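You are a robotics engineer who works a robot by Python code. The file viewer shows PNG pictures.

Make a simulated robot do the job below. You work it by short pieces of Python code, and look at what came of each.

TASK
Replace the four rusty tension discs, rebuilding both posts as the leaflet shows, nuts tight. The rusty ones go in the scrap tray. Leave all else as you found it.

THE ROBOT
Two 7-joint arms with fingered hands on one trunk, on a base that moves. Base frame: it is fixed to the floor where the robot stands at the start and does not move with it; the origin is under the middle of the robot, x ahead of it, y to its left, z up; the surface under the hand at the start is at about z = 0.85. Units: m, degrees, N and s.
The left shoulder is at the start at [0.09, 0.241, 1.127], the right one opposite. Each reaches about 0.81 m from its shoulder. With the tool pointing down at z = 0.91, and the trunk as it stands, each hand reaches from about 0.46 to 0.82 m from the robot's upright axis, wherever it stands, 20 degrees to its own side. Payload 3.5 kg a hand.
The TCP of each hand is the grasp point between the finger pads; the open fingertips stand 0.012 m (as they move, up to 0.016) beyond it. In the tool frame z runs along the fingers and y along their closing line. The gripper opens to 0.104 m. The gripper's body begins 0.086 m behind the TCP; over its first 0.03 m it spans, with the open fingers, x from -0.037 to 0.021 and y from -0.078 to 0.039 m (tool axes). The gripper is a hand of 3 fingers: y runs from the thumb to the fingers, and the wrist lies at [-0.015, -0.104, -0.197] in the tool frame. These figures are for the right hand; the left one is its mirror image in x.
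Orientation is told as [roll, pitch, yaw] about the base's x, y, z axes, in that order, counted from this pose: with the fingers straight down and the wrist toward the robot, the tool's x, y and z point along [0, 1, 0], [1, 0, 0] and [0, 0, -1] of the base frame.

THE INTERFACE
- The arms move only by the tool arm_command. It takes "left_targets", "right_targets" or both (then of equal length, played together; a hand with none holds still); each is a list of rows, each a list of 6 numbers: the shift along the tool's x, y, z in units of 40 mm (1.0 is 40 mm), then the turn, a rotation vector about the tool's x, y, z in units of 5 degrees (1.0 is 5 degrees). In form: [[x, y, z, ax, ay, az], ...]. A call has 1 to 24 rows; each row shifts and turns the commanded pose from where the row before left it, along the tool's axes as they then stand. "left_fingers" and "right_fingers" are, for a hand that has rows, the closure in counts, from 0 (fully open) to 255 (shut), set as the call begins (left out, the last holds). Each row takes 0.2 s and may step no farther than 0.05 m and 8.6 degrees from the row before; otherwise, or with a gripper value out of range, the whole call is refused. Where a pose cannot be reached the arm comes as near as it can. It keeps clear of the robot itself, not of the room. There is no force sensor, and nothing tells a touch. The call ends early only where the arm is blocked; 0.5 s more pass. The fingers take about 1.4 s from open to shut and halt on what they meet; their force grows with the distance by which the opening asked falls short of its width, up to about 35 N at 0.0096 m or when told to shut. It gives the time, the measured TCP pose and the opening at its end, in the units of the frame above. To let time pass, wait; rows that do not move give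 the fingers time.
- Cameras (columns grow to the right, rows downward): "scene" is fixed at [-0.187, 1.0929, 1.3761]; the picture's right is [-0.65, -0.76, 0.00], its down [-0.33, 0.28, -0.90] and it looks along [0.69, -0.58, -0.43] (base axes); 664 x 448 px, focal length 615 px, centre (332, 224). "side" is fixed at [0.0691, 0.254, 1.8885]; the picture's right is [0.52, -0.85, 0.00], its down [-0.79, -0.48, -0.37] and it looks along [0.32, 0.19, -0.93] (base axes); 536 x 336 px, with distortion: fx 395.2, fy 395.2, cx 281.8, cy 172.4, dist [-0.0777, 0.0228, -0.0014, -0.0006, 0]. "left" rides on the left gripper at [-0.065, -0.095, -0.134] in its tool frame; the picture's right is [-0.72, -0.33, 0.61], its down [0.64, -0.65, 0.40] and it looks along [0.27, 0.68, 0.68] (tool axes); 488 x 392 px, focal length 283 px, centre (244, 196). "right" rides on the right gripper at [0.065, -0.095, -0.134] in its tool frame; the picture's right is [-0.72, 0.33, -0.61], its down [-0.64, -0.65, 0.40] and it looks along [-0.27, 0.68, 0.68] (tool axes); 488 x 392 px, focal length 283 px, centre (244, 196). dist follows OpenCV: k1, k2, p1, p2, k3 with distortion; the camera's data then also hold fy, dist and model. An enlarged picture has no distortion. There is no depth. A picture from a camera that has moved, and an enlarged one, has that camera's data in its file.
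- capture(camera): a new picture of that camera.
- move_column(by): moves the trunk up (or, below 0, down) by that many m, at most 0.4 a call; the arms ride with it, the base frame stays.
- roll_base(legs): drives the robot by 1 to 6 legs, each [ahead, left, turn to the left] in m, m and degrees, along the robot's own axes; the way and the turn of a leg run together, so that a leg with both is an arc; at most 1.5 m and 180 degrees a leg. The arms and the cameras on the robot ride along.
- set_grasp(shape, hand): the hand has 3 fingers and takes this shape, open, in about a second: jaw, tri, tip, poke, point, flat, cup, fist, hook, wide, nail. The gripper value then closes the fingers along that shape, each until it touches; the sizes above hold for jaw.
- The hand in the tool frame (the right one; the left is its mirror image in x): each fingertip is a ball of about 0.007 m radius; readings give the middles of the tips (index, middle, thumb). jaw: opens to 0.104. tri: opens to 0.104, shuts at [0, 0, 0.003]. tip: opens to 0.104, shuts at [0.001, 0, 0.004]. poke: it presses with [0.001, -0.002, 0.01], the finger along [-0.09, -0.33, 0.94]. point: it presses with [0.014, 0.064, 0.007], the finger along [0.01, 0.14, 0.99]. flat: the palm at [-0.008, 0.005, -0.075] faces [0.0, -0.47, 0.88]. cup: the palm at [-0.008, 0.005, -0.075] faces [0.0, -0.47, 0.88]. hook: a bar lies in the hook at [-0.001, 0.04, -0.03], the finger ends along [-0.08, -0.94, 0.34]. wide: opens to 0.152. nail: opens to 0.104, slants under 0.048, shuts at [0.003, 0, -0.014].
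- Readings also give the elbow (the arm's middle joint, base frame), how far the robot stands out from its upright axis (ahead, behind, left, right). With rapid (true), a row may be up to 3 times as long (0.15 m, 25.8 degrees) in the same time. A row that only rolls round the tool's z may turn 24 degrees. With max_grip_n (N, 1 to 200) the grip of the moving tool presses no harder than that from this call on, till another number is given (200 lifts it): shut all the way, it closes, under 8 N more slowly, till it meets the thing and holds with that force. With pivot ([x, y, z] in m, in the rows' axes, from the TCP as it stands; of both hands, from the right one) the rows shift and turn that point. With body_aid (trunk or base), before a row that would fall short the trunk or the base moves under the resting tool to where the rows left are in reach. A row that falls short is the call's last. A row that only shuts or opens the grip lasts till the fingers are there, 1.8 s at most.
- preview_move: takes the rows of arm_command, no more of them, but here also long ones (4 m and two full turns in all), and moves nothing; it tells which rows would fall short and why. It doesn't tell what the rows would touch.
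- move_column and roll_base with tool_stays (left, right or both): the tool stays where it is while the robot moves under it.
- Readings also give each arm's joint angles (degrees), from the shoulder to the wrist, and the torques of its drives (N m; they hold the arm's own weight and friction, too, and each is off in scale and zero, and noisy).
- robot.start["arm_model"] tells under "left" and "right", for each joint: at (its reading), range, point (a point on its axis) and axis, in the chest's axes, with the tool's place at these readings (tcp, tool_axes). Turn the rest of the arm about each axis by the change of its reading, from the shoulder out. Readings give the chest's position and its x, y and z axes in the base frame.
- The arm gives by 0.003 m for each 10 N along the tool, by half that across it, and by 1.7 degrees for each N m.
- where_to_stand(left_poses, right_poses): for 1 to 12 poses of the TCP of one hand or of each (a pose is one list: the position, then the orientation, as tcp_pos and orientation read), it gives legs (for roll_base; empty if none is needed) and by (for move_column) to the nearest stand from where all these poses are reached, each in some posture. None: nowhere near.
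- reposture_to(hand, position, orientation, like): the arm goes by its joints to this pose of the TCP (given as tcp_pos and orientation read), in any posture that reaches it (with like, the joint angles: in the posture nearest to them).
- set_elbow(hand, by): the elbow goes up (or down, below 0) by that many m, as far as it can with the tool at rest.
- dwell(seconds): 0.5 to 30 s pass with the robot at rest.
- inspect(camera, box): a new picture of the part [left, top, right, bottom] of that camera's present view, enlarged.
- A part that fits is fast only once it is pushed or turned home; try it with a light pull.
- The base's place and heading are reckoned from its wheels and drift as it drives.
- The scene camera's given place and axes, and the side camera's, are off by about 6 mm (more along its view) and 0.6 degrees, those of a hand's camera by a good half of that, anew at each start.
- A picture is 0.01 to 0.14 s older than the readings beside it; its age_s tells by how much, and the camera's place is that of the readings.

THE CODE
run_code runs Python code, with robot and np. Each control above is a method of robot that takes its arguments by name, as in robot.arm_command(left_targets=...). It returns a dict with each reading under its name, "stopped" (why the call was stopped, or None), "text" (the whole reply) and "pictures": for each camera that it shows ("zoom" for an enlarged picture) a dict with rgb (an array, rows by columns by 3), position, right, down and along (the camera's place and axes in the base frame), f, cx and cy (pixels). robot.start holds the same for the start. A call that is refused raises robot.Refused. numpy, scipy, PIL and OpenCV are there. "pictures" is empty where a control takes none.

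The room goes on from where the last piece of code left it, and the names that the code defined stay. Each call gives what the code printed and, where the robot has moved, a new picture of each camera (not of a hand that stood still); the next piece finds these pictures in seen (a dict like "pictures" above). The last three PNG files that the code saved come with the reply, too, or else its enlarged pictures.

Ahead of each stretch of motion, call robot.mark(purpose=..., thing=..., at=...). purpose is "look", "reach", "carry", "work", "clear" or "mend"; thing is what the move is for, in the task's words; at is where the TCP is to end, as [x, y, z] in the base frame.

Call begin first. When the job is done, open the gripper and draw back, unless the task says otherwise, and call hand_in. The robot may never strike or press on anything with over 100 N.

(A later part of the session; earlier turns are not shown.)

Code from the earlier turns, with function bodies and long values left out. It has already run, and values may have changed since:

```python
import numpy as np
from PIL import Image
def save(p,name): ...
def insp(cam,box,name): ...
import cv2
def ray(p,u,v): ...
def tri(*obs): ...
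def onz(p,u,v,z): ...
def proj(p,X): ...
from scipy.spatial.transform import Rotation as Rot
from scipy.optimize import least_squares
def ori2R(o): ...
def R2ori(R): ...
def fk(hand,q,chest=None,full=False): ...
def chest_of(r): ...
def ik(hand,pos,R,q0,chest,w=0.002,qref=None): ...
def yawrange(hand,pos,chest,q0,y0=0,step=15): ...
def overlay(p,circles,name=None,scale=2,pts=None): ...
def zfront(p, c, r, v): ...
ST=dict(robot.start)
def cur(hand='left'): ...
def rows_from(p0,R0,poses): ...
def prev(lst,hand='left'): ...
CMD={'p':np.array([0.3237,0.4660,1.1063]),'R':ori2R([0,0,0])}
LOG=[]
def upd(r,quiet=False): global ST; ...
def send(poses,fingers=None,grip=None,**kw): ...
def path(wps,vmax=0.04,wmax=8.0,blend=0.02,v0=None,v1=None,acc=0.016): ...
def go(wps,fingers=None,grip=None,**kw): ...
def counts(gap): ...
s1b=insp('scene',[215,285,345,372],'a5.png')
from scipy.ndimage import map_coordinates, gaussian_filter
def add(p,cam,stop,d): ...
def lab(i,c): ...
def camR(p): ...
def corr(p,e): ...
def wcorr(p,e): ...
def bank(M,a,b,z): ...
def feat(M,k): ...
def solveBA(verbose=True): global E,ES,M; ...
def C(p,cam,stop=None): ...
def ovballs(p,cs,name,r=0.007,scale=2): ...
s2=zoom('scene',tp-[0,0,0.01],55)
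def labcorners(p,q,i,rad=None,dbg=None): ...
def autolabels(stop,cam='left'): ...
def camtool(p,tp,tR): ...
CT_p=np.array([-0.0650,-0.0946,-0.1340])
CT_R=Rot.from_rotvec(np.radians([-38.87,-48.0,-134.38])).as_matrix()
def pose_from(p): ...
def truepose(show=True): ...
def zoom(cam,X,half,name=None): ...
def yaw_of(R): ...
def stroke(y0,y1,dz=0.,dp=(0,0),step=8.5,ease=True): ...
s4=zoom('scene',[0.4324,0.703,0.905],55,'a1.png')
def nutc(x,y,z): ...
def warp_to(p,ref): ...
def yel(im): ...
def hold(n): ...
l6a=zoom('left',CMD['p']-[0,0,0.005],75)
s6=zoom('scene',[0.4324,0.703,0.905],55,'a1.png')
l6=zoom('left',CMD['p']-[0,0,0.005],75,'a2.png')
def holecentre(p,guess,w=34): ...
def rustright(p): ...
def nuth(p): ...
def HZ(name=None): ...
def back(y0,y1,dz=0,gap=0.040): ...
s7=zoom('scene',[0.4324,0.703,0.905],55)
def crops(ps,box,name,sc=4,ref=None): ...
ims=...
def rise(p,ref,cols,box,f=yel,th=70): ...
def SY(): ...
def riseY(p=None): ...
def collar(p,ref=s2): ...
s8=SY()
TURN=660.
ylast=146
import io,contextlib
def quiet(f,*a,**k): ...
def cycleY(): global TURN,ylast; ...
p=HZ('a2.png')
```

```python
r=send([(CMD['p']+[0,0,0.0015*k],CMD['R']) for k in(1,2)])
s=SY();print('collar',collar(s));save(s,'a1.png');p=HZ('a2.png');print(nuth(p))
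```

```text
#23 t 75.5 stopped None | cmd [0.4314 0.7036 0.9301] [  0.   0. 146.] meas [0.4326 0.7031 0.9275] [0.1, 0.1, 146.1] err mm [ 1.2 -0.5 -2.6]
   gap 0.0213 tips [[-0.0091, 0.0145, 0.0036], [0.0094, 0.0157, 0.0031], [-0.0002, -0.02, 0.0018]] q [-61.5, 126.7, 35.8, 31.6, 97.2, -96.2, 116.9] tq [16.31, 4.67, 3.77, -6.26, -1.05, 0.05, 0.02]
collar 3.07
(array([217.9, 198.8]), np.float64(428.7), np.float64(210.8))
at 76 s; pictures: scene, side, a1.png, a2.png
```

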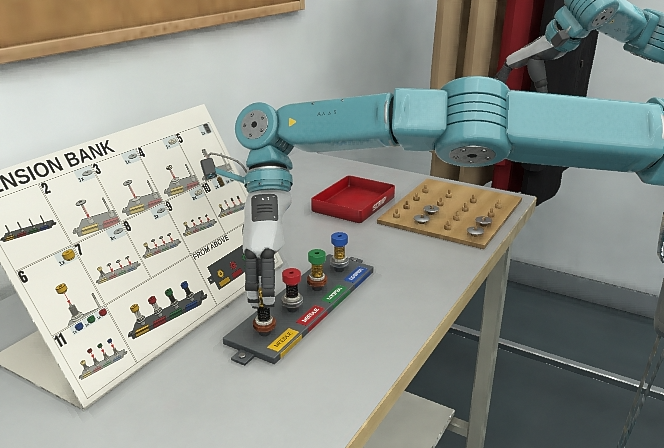

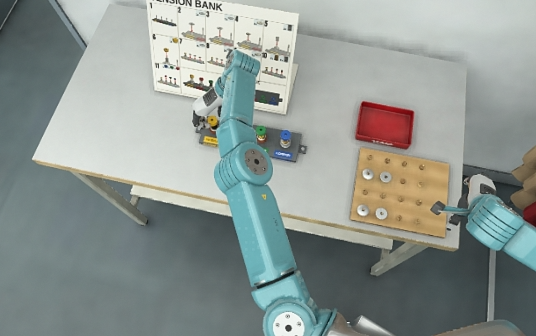

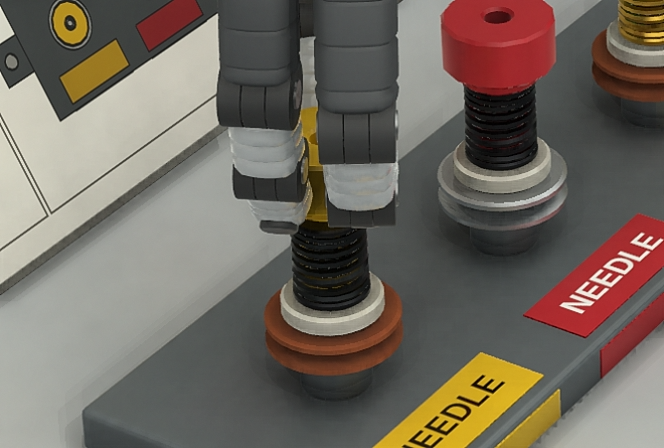

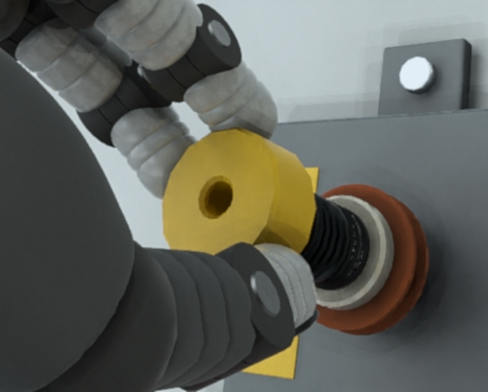

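```python
def collar(p,ref=s2):
    o=[]
    for q in(ref,p):
        v=yel(warp_to(q,s7))[150:250,313:320].mean(1);k=np.where(v>40)[0];o.append(k[-1]+(v[k[-1]]-40)/(v[k[-1]]-v[k[-1]+1]))
    return round((o[0]-o[1])/3.67,2)
def cycleY():
    global TURN,ylast
    z=0.9218+TURN/360*0.001
    quiet(back,ylast,-20,dz=z-CMD['p'][2]);h0=riseY()
    quiet(send,hold(1),fingers=255,grip=12)
    quiet(send,stroke(-20,146,dz=0.0035));ylast=146;TURN+=166
    s=SY();c=collar(s);print('before',h0,'turned',TURN,'expected',round(TURN/360,2),'collar',c,'gap',ST['left_finger_gap'],'z',CMD['p'][2],ST['left_tcp_pos']);save(s,'a1.png')
    return c-TURN/360,h0
for k in range(4):
    d,h0=cycleY()
    if abs(d)>0.4:break
p=HZ('a2.png')
```

```text
before [3.28 3.1 ] turned 1324.0 expected 3.68 collar 3.56 gap 0.0192 z 0.9285166666666665 [0.4331, 0.7025, 0.9285]
before [3.83 3.61] turned 1490.0 expected 4.14 collar 6.62 gap 0.0195 z 0.9289777777777777 [0.432, 0.7025, 0.9316]
at 97 s; pictures: scene, left, side, a1.png, a2.png
```

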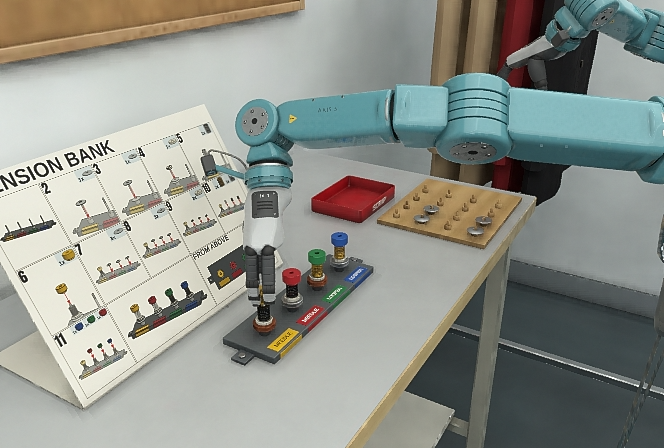

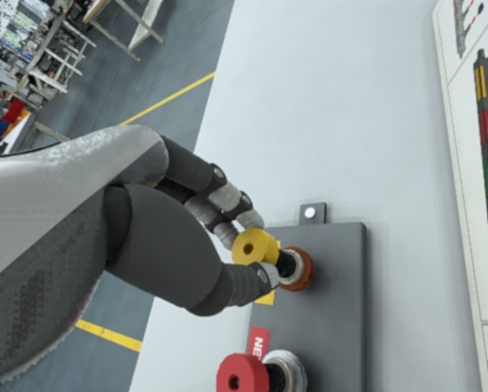

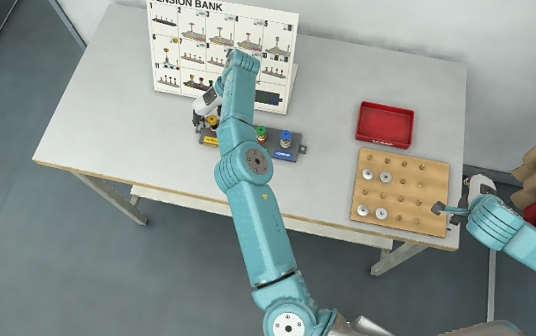

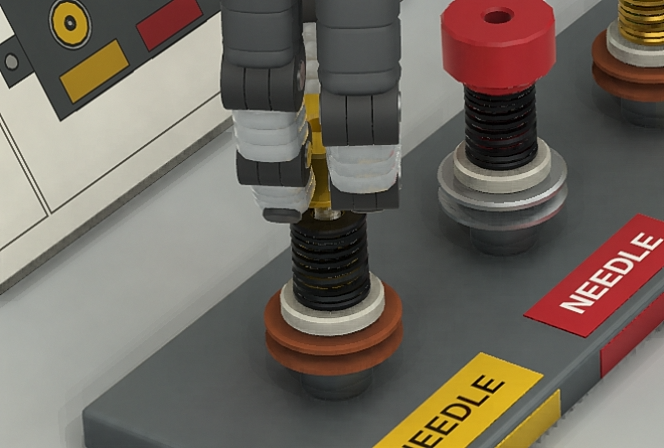

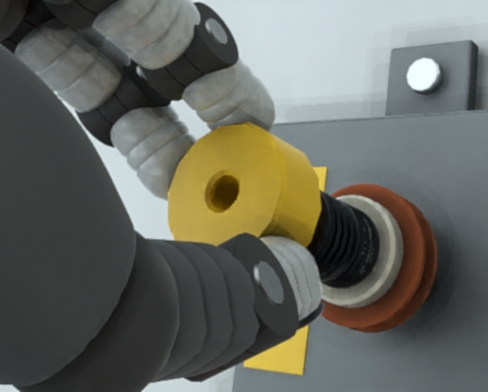

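```python
PARK_N=bank(M,0.015,-0.11,0.85);PARK_S=bank(M,0.08,-0.11,0.85);print(PARK_N,PARK_S)
robot.mark(purpose='carry',thing='yellow nut',at=[float(PARK_N[0]),float(PARK_N[1]),0.8655])
c=CMD['p'].copy()
r=go([(c+[0,0,0.028],146,0.012),([PARK_N[0],PARK_N[1],0.945],75,0.04),([PARK_N[0],PARK_N[1],0.869],55)],vmax=0.035)
tp,tR=truepose()
sn=zoom('scene',CMD['p']-[0,0,0.005],55,'a1.png');ln=HZ('a2.png')
sp=zoom('scene',[0.4324,0.703,0.90],40,'a3.png')
```

```text
[0.3336 0.6523 0.85  ] [0.3552 0.591  0.85  ]
rows 15
#30 t 100.0 stopped None | cmd [0.3336 0.6523 0.869 ] [ 0.  0. 55.] meas [0.3347 0.6518 0.8712] [-0.1, -0.1, 55.3] err mm [ 1.1 -0.5  2.2]
   gap 0.021 tips [[-0.0084, 0.0159, 0.0038], [0.0083, 0.0165, 0.004], [-0.0008, -0.0193, 0.0016]] q [-18.0, 49.9, 54.1, 110.2, 37.7, -85.9, 36.4] tq [1.59, 7.82, 6.44, 4.36, -0.46, 0.58, -0.01]
   true [0.3345 0.6514 0.871 ] [-0.14  0.03 55.31] true-cmd mm [ 0.9 -0.8  2. ]
at 100 s; pictures: scene, left, side, a1.png, a2.png, a3.png
```

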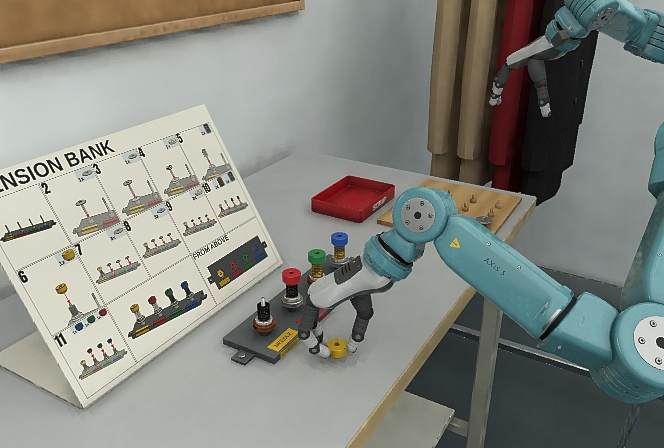

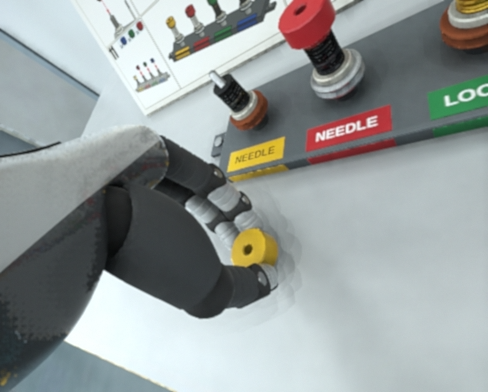

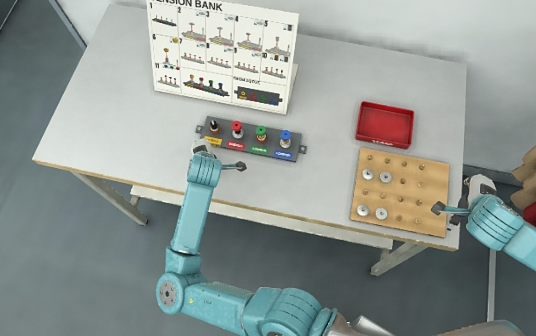

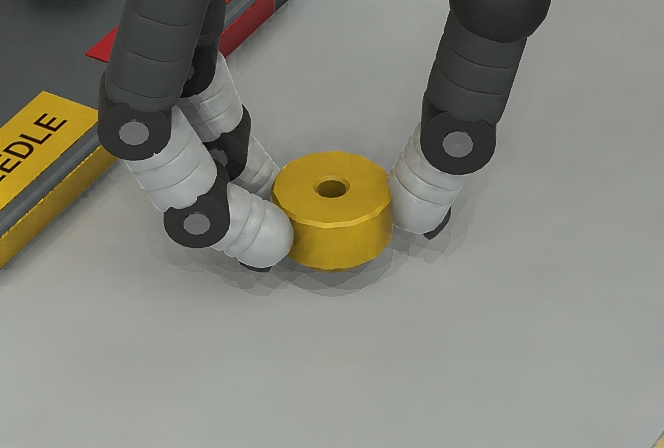

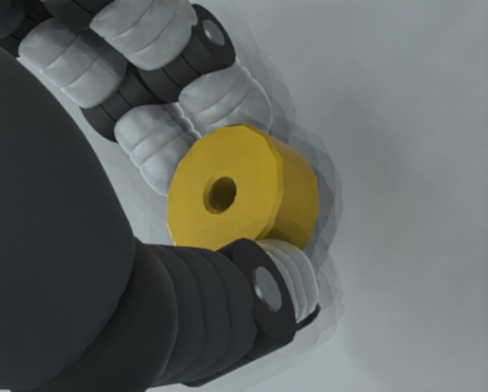

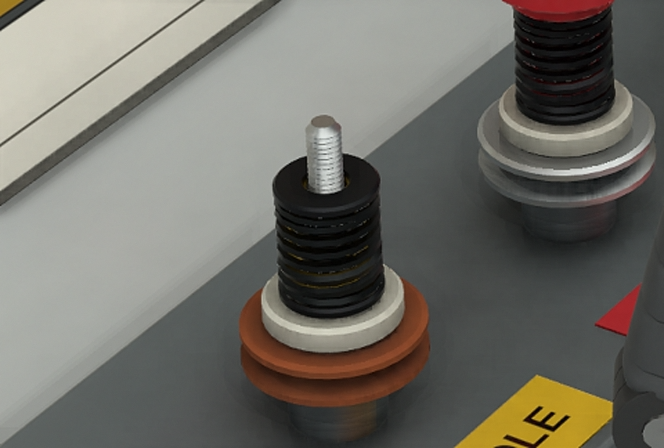

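```python
print('elbow',ST['left_elbow'],'u',np.array(ST['left_elbow'])[:2]@[0.9426,0.334])
def posed(p,tp,tR):
    q=dict(p);q['position']=tp+tR@CT_p;q['right'],q['down'],q['along']=(tR@CT_R).T;return corr(q,E['left'])
def bestpose():
    l=LOG[-1];tp,tR=truepose(False)
    p=(tp+l['p']+(l['cp']+np.array([0.001,-0.0008,0.0015])))/3
    R=Rot.from_matrix([tR,l['R']]).mean().as_matrix()
    return p,R
bp,bR=bestpose()
X,e=tri((C(sn,'scene'),331,186),(posed(ln,bp,bR),219.5,193.5));print('nut top',X,e,'in tool',bR.T@(X-bp))
print('post tip z',[round(zfront(C(sp,'scene'),(M['x'],M['y']),r,v),4) for r,v in[(0.002,128)]],onz(C(sp,'scene'),323,121.5,0.9205))
cs=C(sp,'scene')
for n,r_,v in[('spring top',0.0088,217),('spring bot',0.0088,317),('washer top',0.012,338),('washer bot',0.012,352),('upper rim top',0.016,371),('upper rim bot',0.016,378),('lower rim top',0.016,400),('lower rim bot',0.016,406),('boss bot',0.008,440)]:
    print(n,round(zfront(cs,(M['x'],M['y']),r_,v),4))
# table height from the plate's front corner
cb=C(s1b,'scene');A=onz(cb,299,372,M['zp']);print(A,[ (z,np.round(proj(cb,[A[0],A[1],z]),1)) for z in(0.852,0.851,0.85,0.849,0.848)])
overlay(cs,[(M['x'],M['y'],0.9205,0.002),(M['x'],M['y'],0.9085,0.0088),(M['x'],M['y'],0.8865,0.012),(M['x'],M['y'],0.881,0.016)],'a1.png')
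Image.fromarray(cv2.resize(np.asarray(s1b['rgb']).astype('uint8')[300:430,60:400],None,fx=4,fy=4,interpolation=cv2.INTER_CUBIC)).save('a2.png')
```

```text
elbow [0.0207, 0.4841, 0.9599] u 0.18120122
nut top [0.3349 0.6517 0.8733] [0.00035738620115782977, 0.000357386201158045] in tool [-0.0002  0.0002 -0.0024]
post tip z [0.9207] [0.4326 0.7029 0.9205]
spring top 0.9077
spring bot 0.8879
washer top 0.8859
washer bot 0.8831
upper rim top 0.882
upper rim bot 0.8806
lower rim top 0.8762
lower rim bot 0.875
boss bot 0.8624
[0.3783 0.726  0.8623] [(0.852, array([300.7, 403.8])), (0.851, array([300.8, 406.9])), (0.85, array([301. , 409.9])), (0.849, array([301.2, 413. ])), (0.848, array([301.3, 416. ]))]
at 100 s; pictures: a1.png, a2.png
```

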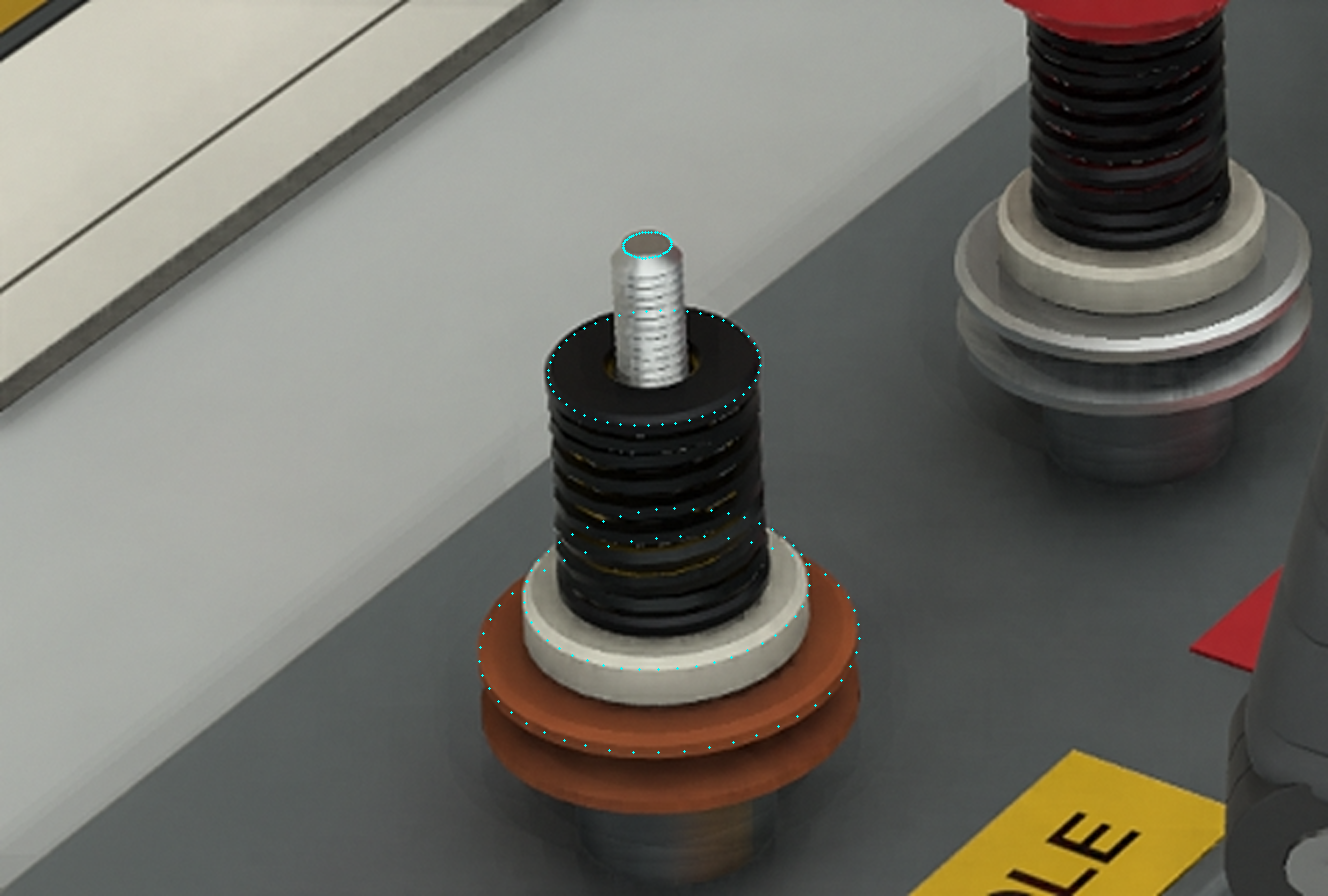

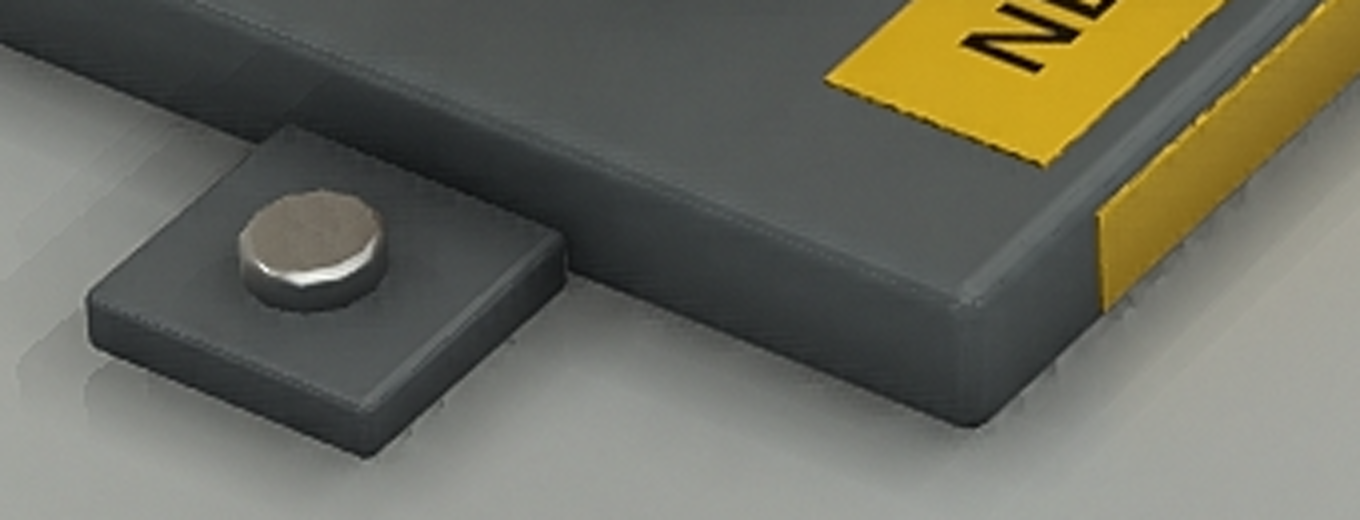

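```python
def lower(dz,n=3,**k):
    s=[0.5,0.85,1.0] if n==3 else np.sin(np.linspace(0,np.pi/2,n+1)[1:])
    return send([(CMD['p']+[0,0,-dz*u],CMD['R']) for u in s],**k)
lower(0.0067)
bp,bR=bestpose()
sn2=zoom('scene',[0.3336,0.6523,0.864],55,'a1.png');ln2=HZ('a2.png')
c1=holecentre(sn,(331,187),26);c2=holecentre(sn2,(331,206),26);print(c1,c2,sn['cy'],sn2['cy'])
print(tri((C(sn2,'scene'),*(c2-[0,2])),(posed(ln2,bp,bR),*(holecentre(ln2,(221,194))-[1.5,1]))))
```

```text
#31 t 101.1 stopped None | cmd [0.3336 0.6523 0.8623] [ 0.  0. 55.] meas [0.3344 0.6511 0.8652] [-0.2, -0.1, 55.5] err mm [ 0.8 -1.2  2.9]
   gap 0.0193 tips [[-0.0096, 0.0162, 0.0038], [0.0083, 0.0165, 0.004], [-0.0001, -0.0187, 0.0029]] q [-18.0, 49.3, 53.4, 110.0, 37.1, -85.1, 36.5] tq [1.72, 8.14, 6.43, 3.99, -0.35, 0.43, -0.09]
[331.9631 189.3088] [333.3416 211.6489] -531.6 -531.6
(array([0.3346, 0.6511, 0.8665]), [0.0004436701562453315, 0.00044367015624536524])
at 101 s; pictures: scene, left, side, a1.png, a2.png
```

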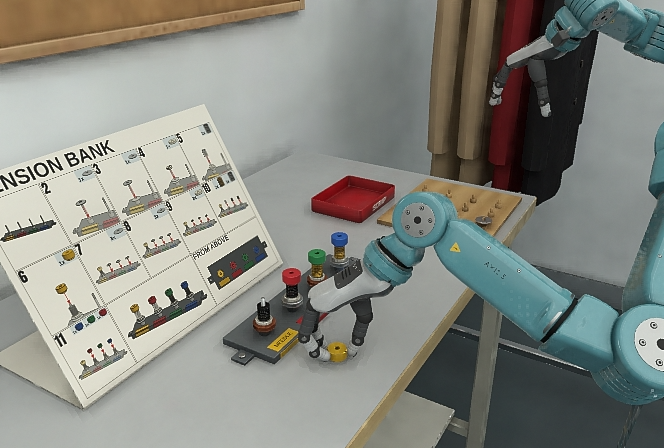

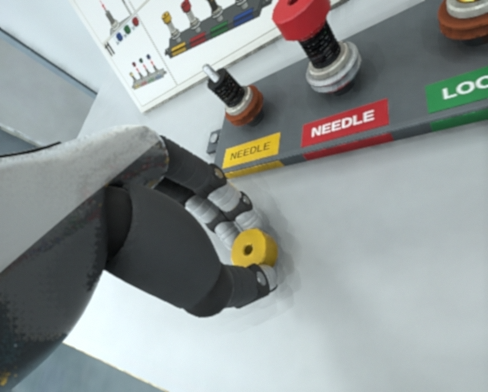

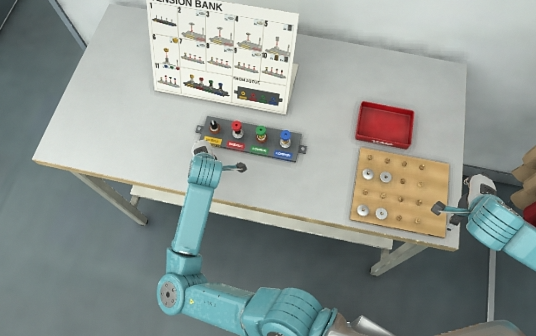

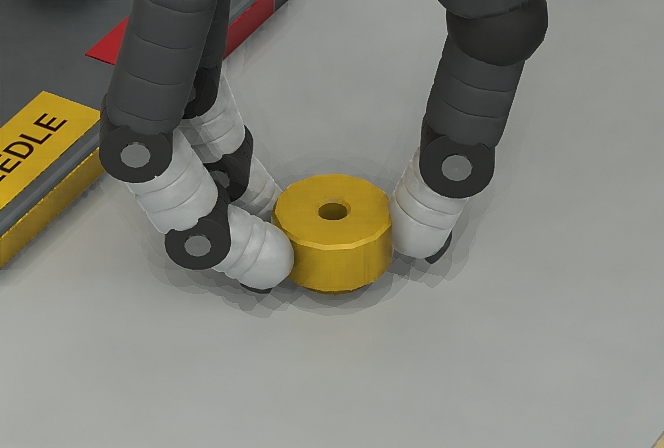

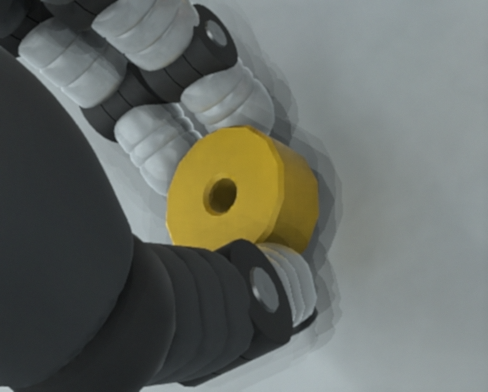

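```python
NUTY_CMD=CMD['p'].copy()
PY=np.array([0.4325,0.7030]);BIAS=np.array([0.0009,-0.0009,0.0020])
def release_go(gap,wps,nhold=2,purpose=None,**kw):
    ps=hold(nhold)+path(wps,**kw);assert len(ps)<=24,len(ps);print('rows',len(ps))
    return send(ps,fingers=counts(gap))
robot.mark(purpose='clear',thing='yellow nut',at=[0.3336,0.6523,0.8645])
send(hold(1),fingers=counts(0.040))
robot.mark(purpose='reach',thing='spring of the yellow post',at=[0.4325,0.703,0.9055])
c=CMD['p'].copy();t=np.r_[PY,0.9055]-BIAS
go([(c+[0,0,0.075],55,0.05),(t+[0,0,0.045],55,0.025),(t,55)],vmax=0.035)
bp,bR=bestpose();print(bp,R2ori(bR))
sa=zoom('scene',np.r_[PY,0.90],45,'a1.png');la=HZ('a2.png');sb=zoom('scene',[0.3336,0.6523,0.864],55,'a3.png');print(holecentre(sb,(333,211),26))
```

```text
#32 t 102.4 stopped None | cmd [0.3336 0.6523 0.8623] [ 0.  0. 55.] meas [0.3344 0.6511 0.8652] [-0.2, -0.1, 55.5] err mm [ 0.8 -1.2  2.9]
   gap 0.0387 tips [[-0.0088, 0.0267, 0.0041], [0.0081, 0.0268, 0.004], [0.0002, -0.0281, 0.0026]] q [-18.0, 49.3, 53.4, 110.0, 37.1, -85.1, 36.5] tq [1.71, 8.0, 6.24, 3.95, -0.38, 0.53, -0.03]
rows 9
#33 t 104.7 stopped None | cmd [0.4316 0.7039 0.9035] [ 0.  0. 55.] meas [0.4335 0.7027 0.9072] [-0.2, -0.1, 55.5] err mm [ 1.9 -1.2  3.7]
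   gap 0.039 tips [[-0.0088, 0.0267, 0.0041], [0.0081, 0.0268, 0.004], [0.0002, -0.0281, 0.0026]] q [-6.2, 76.8, 29.0, 83.5, 50.9, -71.8, 44.7] tq [4.65, 10.58, 7.17, 1.78, -0.47, 0.53, -0.11]
[0.4333 0.7028 0.9064] [-0.1873 -0.0595 55.4303]
[333.7844 212.4301]
at 105 s; pictures: scene, left, side, a1.png, a2.png, a3.png
```

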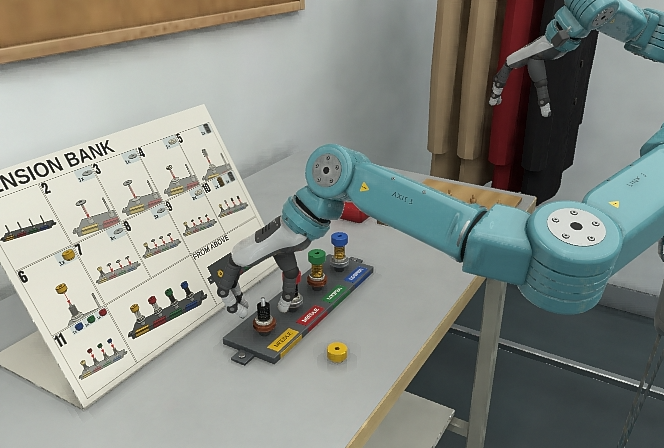

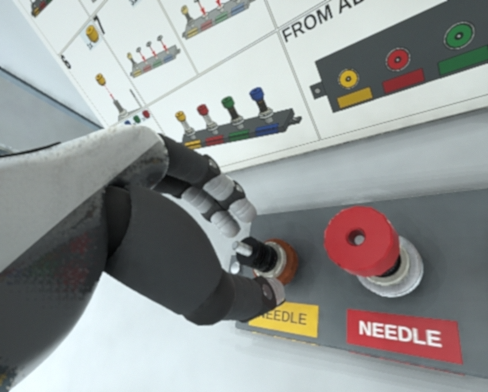

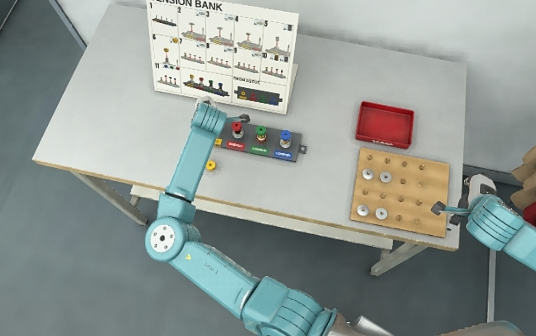

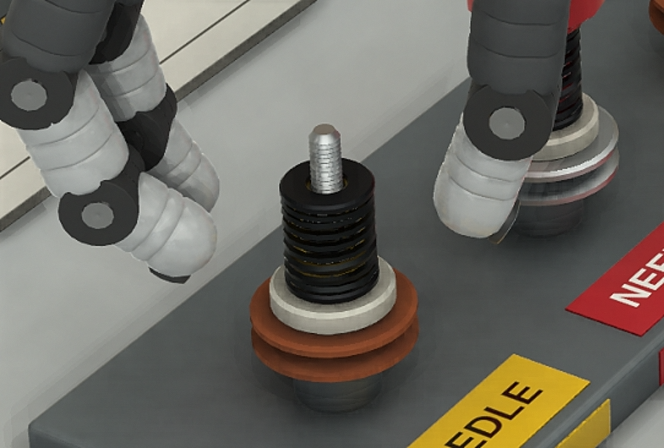

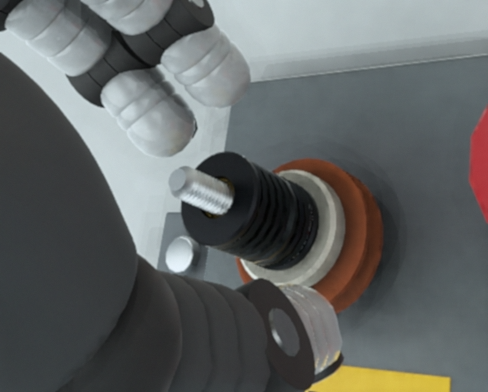

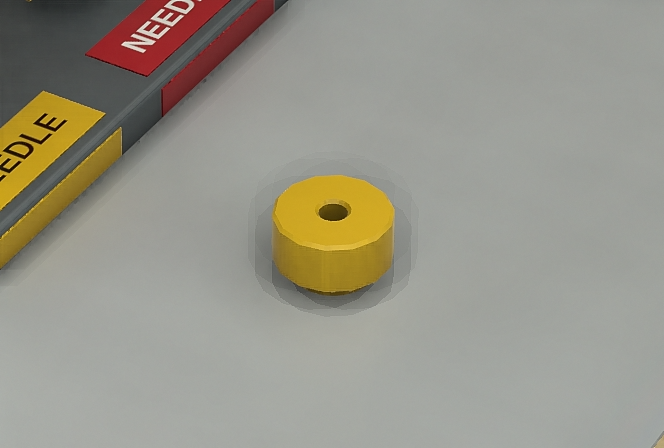

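```python
def handlabels(bp,bR):
    base=robot.capture(camera='left')['pictures']['left'];out=[]
    for i in range(4):
        X=np.array([feat(M,('L',i,j)) for j in range(4)]);q=posed(base,bp,bR)
        if np.any((X-q['position'])@q['along']<0.03):continue
        uv=proj(q,X);H,W=base['rgb'].shape[:2]
        lo=np.maximum(uv.min(0)-14,0);hi=np.minimum(uv.max(0)+14,[W,H])
        if np.any(hi-lo<30):continue
        p=robot.inspect(camera='left',box=[int(lo[0]),int(lo[1]),int(hi[0]),int(hi[1])])['pictures']['zoom']
        q=posed(p,bp,bR);dep=(X.mean(0)-q['position'])@q['along']
        out+=labedges(p,q,i,2.2*q['f']/dep*0.001)
    return out
def labedges(p,q,i,rad):
    im=np.asarray(p['rgb']).astype(float);ims=np.stack([gaussian_filter(im[...,k],0.8) for k in range(3)],-1)
    f=[ims[...,0]+ims[...,1]-2*ims[...,2], ims[...,0]-ims[...,1], ims[...,1]-ims[...,0], ims[...,2]-ims[...,0]][i];H,W=f.shape
    X=np.array([feat(M,('L',i,j)) for j in range(4)]);uv=proj(q,X)-0.5;c=uv.mean(0);out=[]
    for j in range(4):
        a,b=uv[j],uv[(j+1)%4];t=(b-a)/np.linalg.norm(b-a);n=np.array([t[1],-t[0]]);n=-n if n@(a-c)<0 else n
        pts=[];ss=np.arange(-rad,rad+.01,0.25)
        for s in np.linspace(0.15,0.85,16):
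            P=a+(b-a)*s+ss[:,None]*n
            if P.min()<1 or P[:,0].max()>W-2 or P[:,1].max()>H-2:continue
            v=map_coordinates(f,[P[:,1],P[:,0]],order=1);g=-np.gradient(v);k=np.argmax(g)
            if k<4 or k>len(ss)-5:continue
            lo,hi=max(0,k-10),min(len(ss),k+11)
            if v[lo]-v[hi-1]<[110,60,35,45][i]:continue
            w=np.clip(g[lo:hi]-0.3*g[k],0,None);pts.append(a+(b-a)*s+n*(ss[lo:hi]@w/w.sum())+0.5)
        if len(pts)<6:continue
        pts=np.array(pts);m=pts.mean(0);nn=np.linalg.svd(pts-m)[2][1]
        if np.std((pts-m)@nn)<0.6 and abs(nn@n)>0.998:
            pts=pts-np.outer((pts-m)@nn,nn);out.append(('E',{k:v for k,v in p.items() if k!='rgb'},X[j],X[(j+1)%4],pts[[0,-1]]))
    return out
def locate(pts=(),labels=True,show=True):
    bp,bR=bestpose();ob=handlabels(bp,bR) if labels else []
    def f(x):
        p=bp+x[:3];R=Rot.from_rotvec(x[3:]).as_matrix()@bR;r=[x[:3]/0.0007,x[3:]/0.0015]
        for _,pic,A,B,uv in ob:
            a,b=proj(posed(pic,p,R),np.array([A,B]));t=(b-a)/np.linalg.norm(b-a);r.append((uv-a)@np.array([t[1],-t[0]])/0.7)
        for pic,X,uv in pts:r.append((proj(posed(pic,p,R),X)-uv)/0.8)
        return np.concatenate(r)
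    s=least_squares(f,np.zeros(6),x_scale=0.001,loss='soft_l1',f_scale=1.5)
    p=bp+s.x[:3];R=Rot.from_rotvec(s.x[3:]).as_matrix()@bR;sd=np.sqrt(np.diag(np.linalg.inv(s.jac.T@s.jac)))
    if show:print('   located',p,np.round(R2ori(R),2),'sd mm',np.round(sd[:3]*1000,2),'edges',len(ob),'rms',round(float(np.sqrt(np.mean(s.fun[6:]**2))),2) if len(s.fun)>6 else None,'loc-cmd mm',np.round((p-CMD['p'])*1000,2))
    LOG[-1]['loc']=(p,R);return p,R
TIPY=np.r_[PY,0.9205]
lp,lR=locate()
print(proj(posed(la,lp,lR),TIPY))
overlay(posed(la,lp,lR),[(*PY,0.9205,0.002),(*PY,0.9085,0.0088),(*PY,0.8865,0.012),(*PY,0.882,0.016)],'a2.png')
tips=lp+(lR@np.array(ST['left_fingertips']).T).T
ovballs(C(sa,'scene'),tips,'a1.png')
print('axis in tool',lR.T@(np.r_[PY,0.902]-lp))
```

```text
located [0.4334 0.7028 0.9068] [-0.19 -0.05 55.37] sd mm [0.09 0.09 0.2 ] edges 6 rms 0.24 loc-cmd mm [ 1.82 -1.05  3.34]
[177.6485 180.2644]
axis in tool [ 0.0009 -0.0004  0.0048]
at 105 s; pictures: a2.png, a1.png
```

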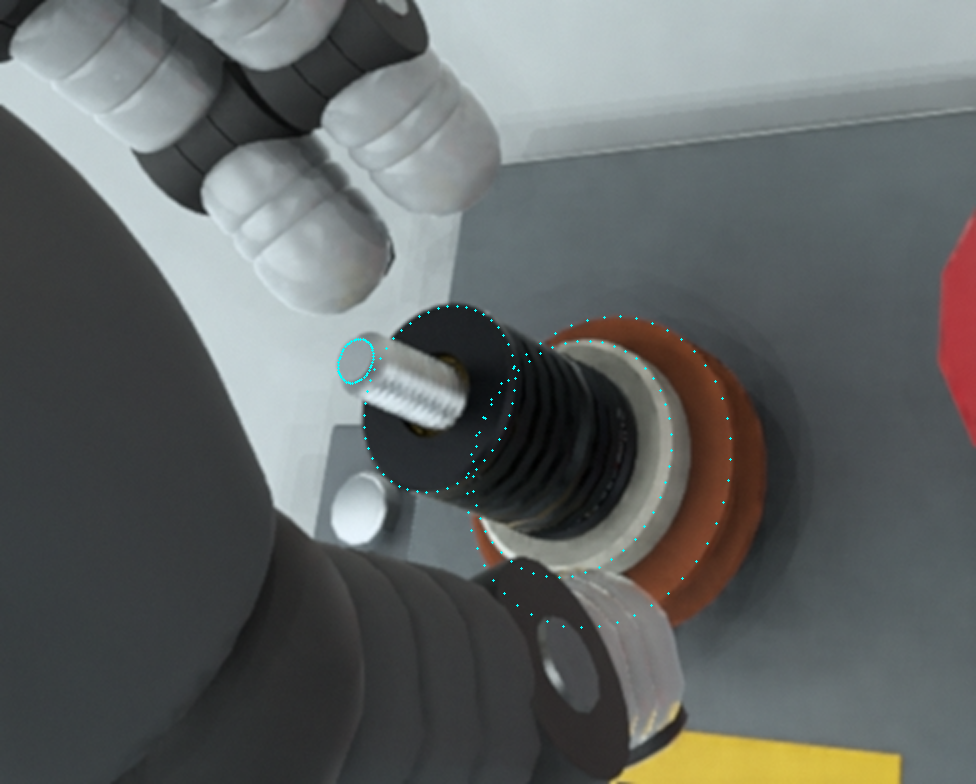

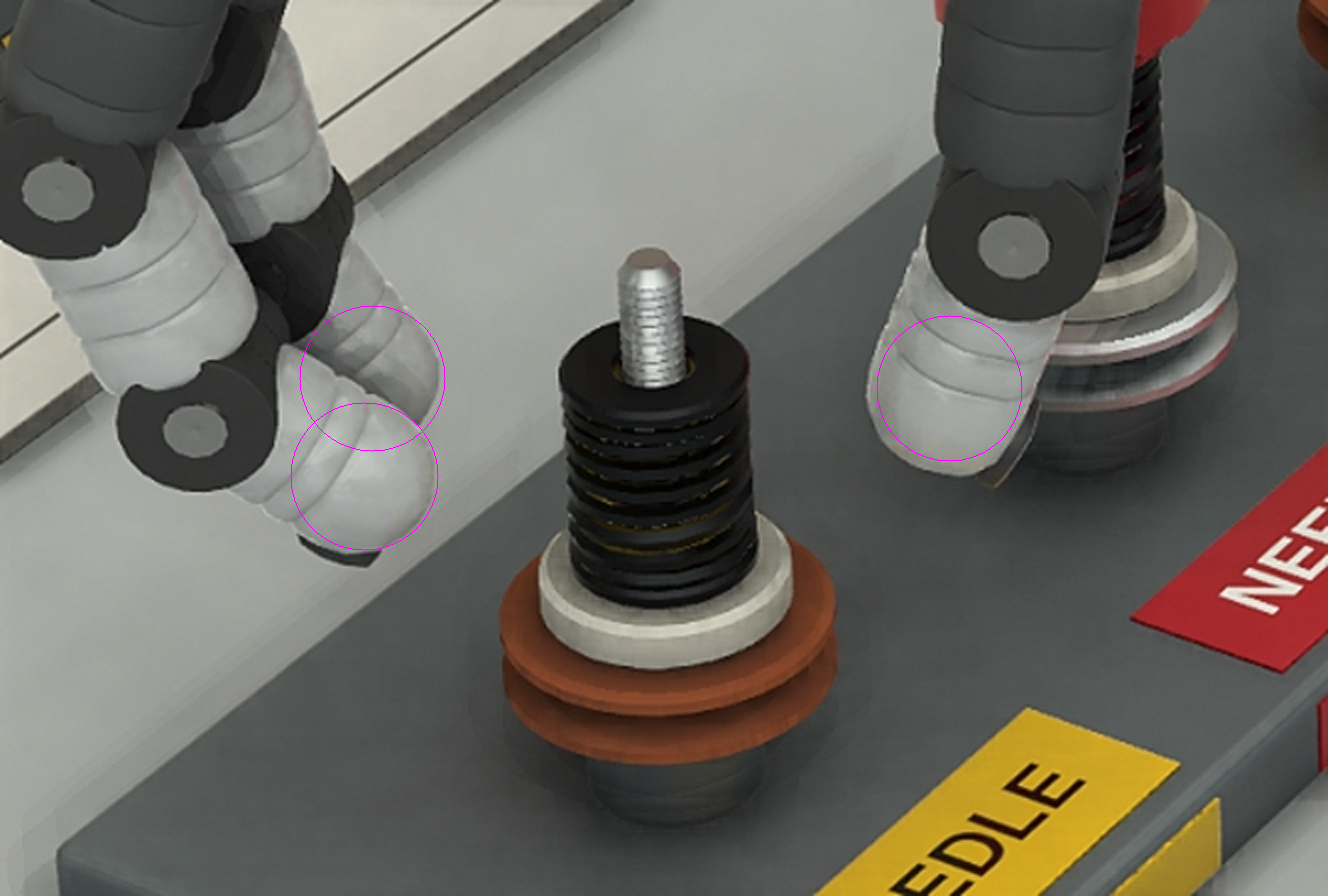

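```python
robot.mark(purpose='reach',thing='spring of the yellow post',at=[0.4325,0.703,0.9055])
p=CMD['p']+[-0.0009,0.0002,-0.0013]
r=send([(p,CMD['R'])]*5,fingers=255,grip=8)
lp,lR=locate();print('axis in tool',lR.T@(np.r_[PY,0.902]-lp))
sa=zoom('scene',np.r_[PY,0.90],45,'a1.png');la=HZ('a2.png')
```

```text
#34 t 106.2 stopped None | cmd [0.4307 0.7041 0.9022] [ 0.  0. 55.] meas [0.4313 0.7025 0.9056] [-0.2, -0.1, 55.5] err mm [ 0.6 -1.6  3.4]
   gap 0.0109 tips [[-0.0086, 0.0119, 0.0036], [0.0083, 0.0118, 0.004], [0.0006, -0.0158, 0.0031]] q [-6.5, 76.3, 29.5, 83.8, 50.5, -71.9, 44.5] tq [5.89, 10.71, 6.71, 1.94, -0.33, 0.41, -0.07]
   located [0.4321 0.703  0.9045] [-0.22 -0.06 55.35] sd mm [0.08 0.07 0.15] edges 8 rms 0.35 loc-cmd mm [ 1.39 -1.11  2.33]
axis in tool [-0.0003  0.0002  0.0025]
at 106 s; pictures: scene, left, side, a1.png, a2.png
```

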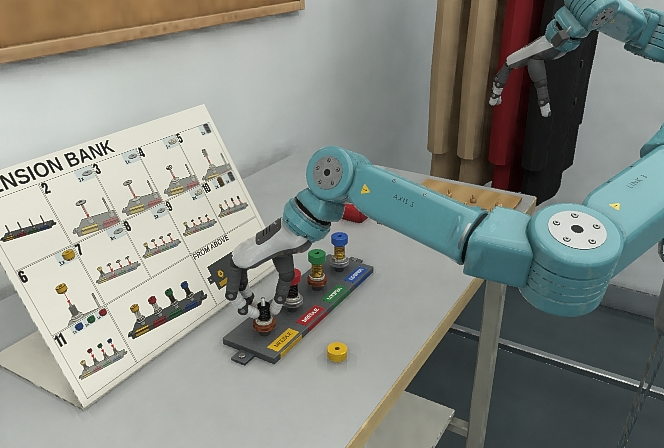

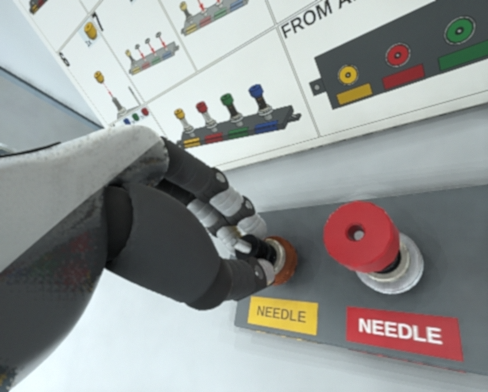

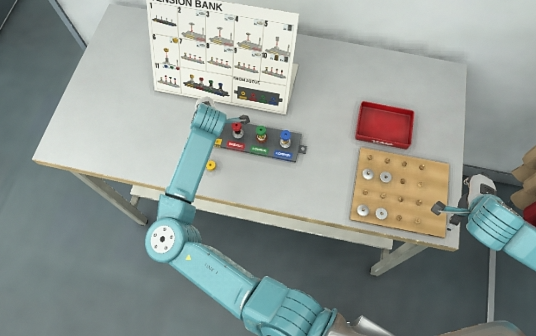

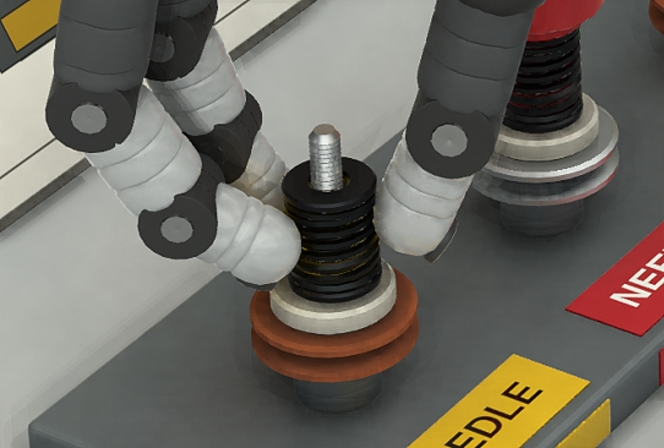

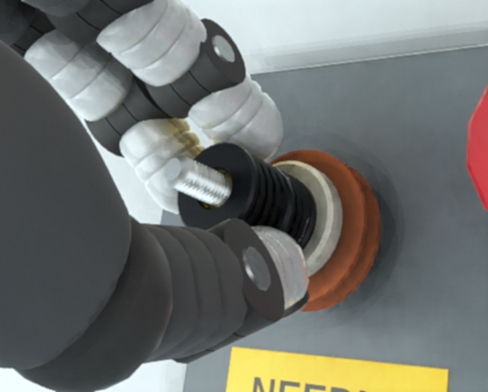

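```python
def lift_path(h,wps,vl=0.011,**kw):
    c=CMD['p'].copy();R=CMD['R'];zs=[];z=0;v=0.003
    while z<h-1e-6:
        z=min(h,z+v);zs.append(z);v=min(vl,v+0.004)
    zs=np.array(zs);
    if len(zs)>1 and zs[-1]-zs[-2]<0.5*vl: zs=zs[:-1]*h/zs[-2]
    ps=[(c+[0,0,z],R) for z in zs]
    CMD['p']=c+[0,0,h]
    try: ps+=path(wps,v0=vl,**kw)
    finally: CMD['p']=c
    return ps
def lift_go(h,wps,fingers=None,grip=None,**kw):
    ps=lift_path(h,wps,**kw);assert len(ps)<=24,len(ps);print('rows',len(ps));return send(ps,fingers,grip)
robot.mark(purpose='carry',thing='spring of the yellow post',at=[float(PARK_S[0]),float(PARK_S[1]),0.8683])
c=CMD['p'].copy();t=np.r_[PARK_S[:2],0.869]
lift_go(0.040,[(c+[0,0,0.062],55,0.02),([t[0],t[1],0.955],55,0.04),(t,55)],vmax=0.035)
lp,lR=locate()
sa=zoom('scene',t-[0,0,0.005],45,'a1.png');la=HZ('a2.png');sb=zoom('scene',np.r_[PY,0.90],45,'a3.png')
```

```text
rows 14
#35 t 109.4 stopped None | cmd [0.3552 0.591  0.869 ] [ 0.  0. 55.] meas [0.355  0.5893 0.8718] [-0.2, 0.0, 55.5] err mm [-0.2 -1.7  2.8]
   gap 0.0105 tips [[-0.0096, 0.0129, 0.0041], [0.0098, 0.0096, 0.0043], [0.0, -0.0126, 0.0026]] q [-16.5, 50.8, 46.2, 120.7, 34.4, -92.0, 48.2] tq [1.99, 7.14, 6.35, 3.5, -0.5, 0.48, -0.08]
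   located [0.3564 0.5892 0.8709] [-0.12 -0.02 55.4 ] sd mm [0.09 0.09 0.16] edges 11 rms 0.57 loc-cmd mm [ 1.15 -1.76  1.87]
at 109 s; pictures: scene, left, side, a1.png, a2.png, a3.png
```

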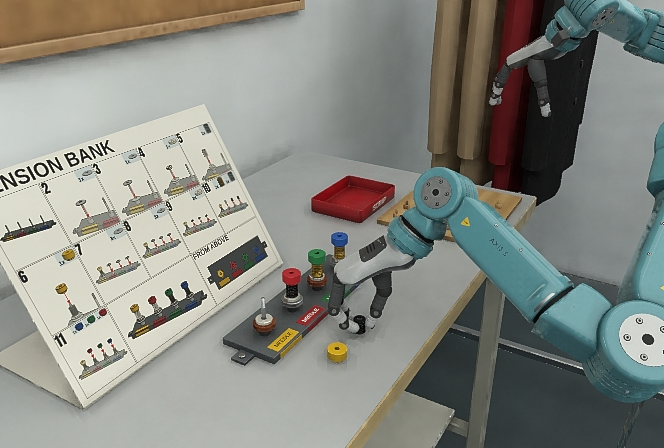

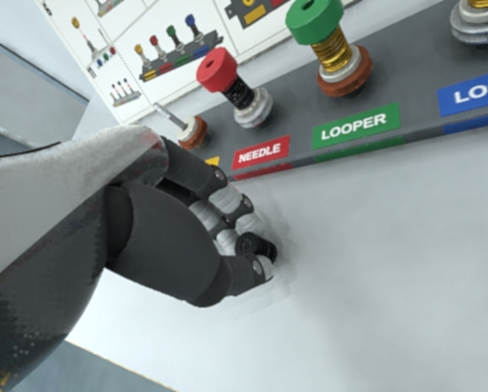

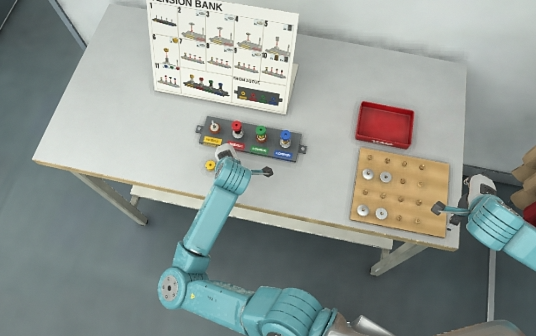

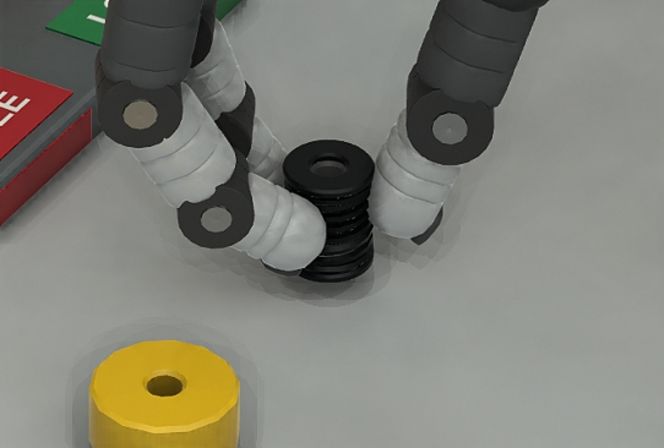

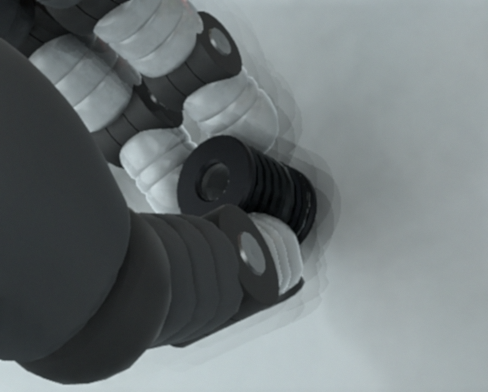

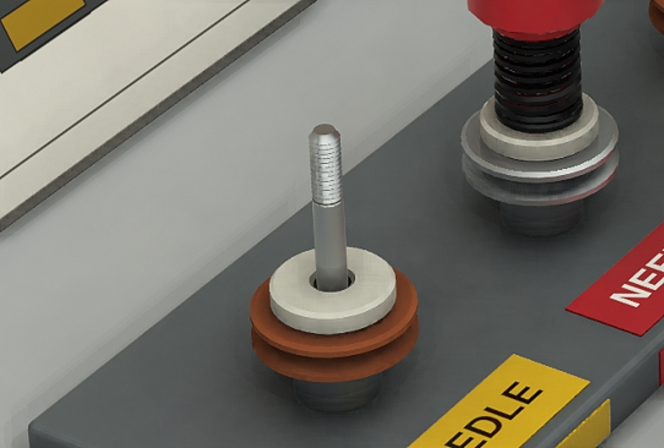

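```python
cs=C(sa,'scene');ch=posed(la,lp,lR)
X,e=tri((cs,328.5,165),(ch,215,179.5));print(X,e,'tool',lR.T@(X-lp))
cc=[(X[0],X[1],X[2],0.0088),(X[0],X[1],X[2],0.004),(X[0],X[1],X[2]-0.0215,0.0088)]
overlay(cs,cc,'a1.png');overlay(ch,cc,'a2.png')
```

```text
[0.3584 0.5895 0.8755] [8.64844266207534e-05, 8.648442662070806e-05] tool [-0.0015  0.0014 -0.0046]
at 109 s; pictures: a1.png, a2.png
```

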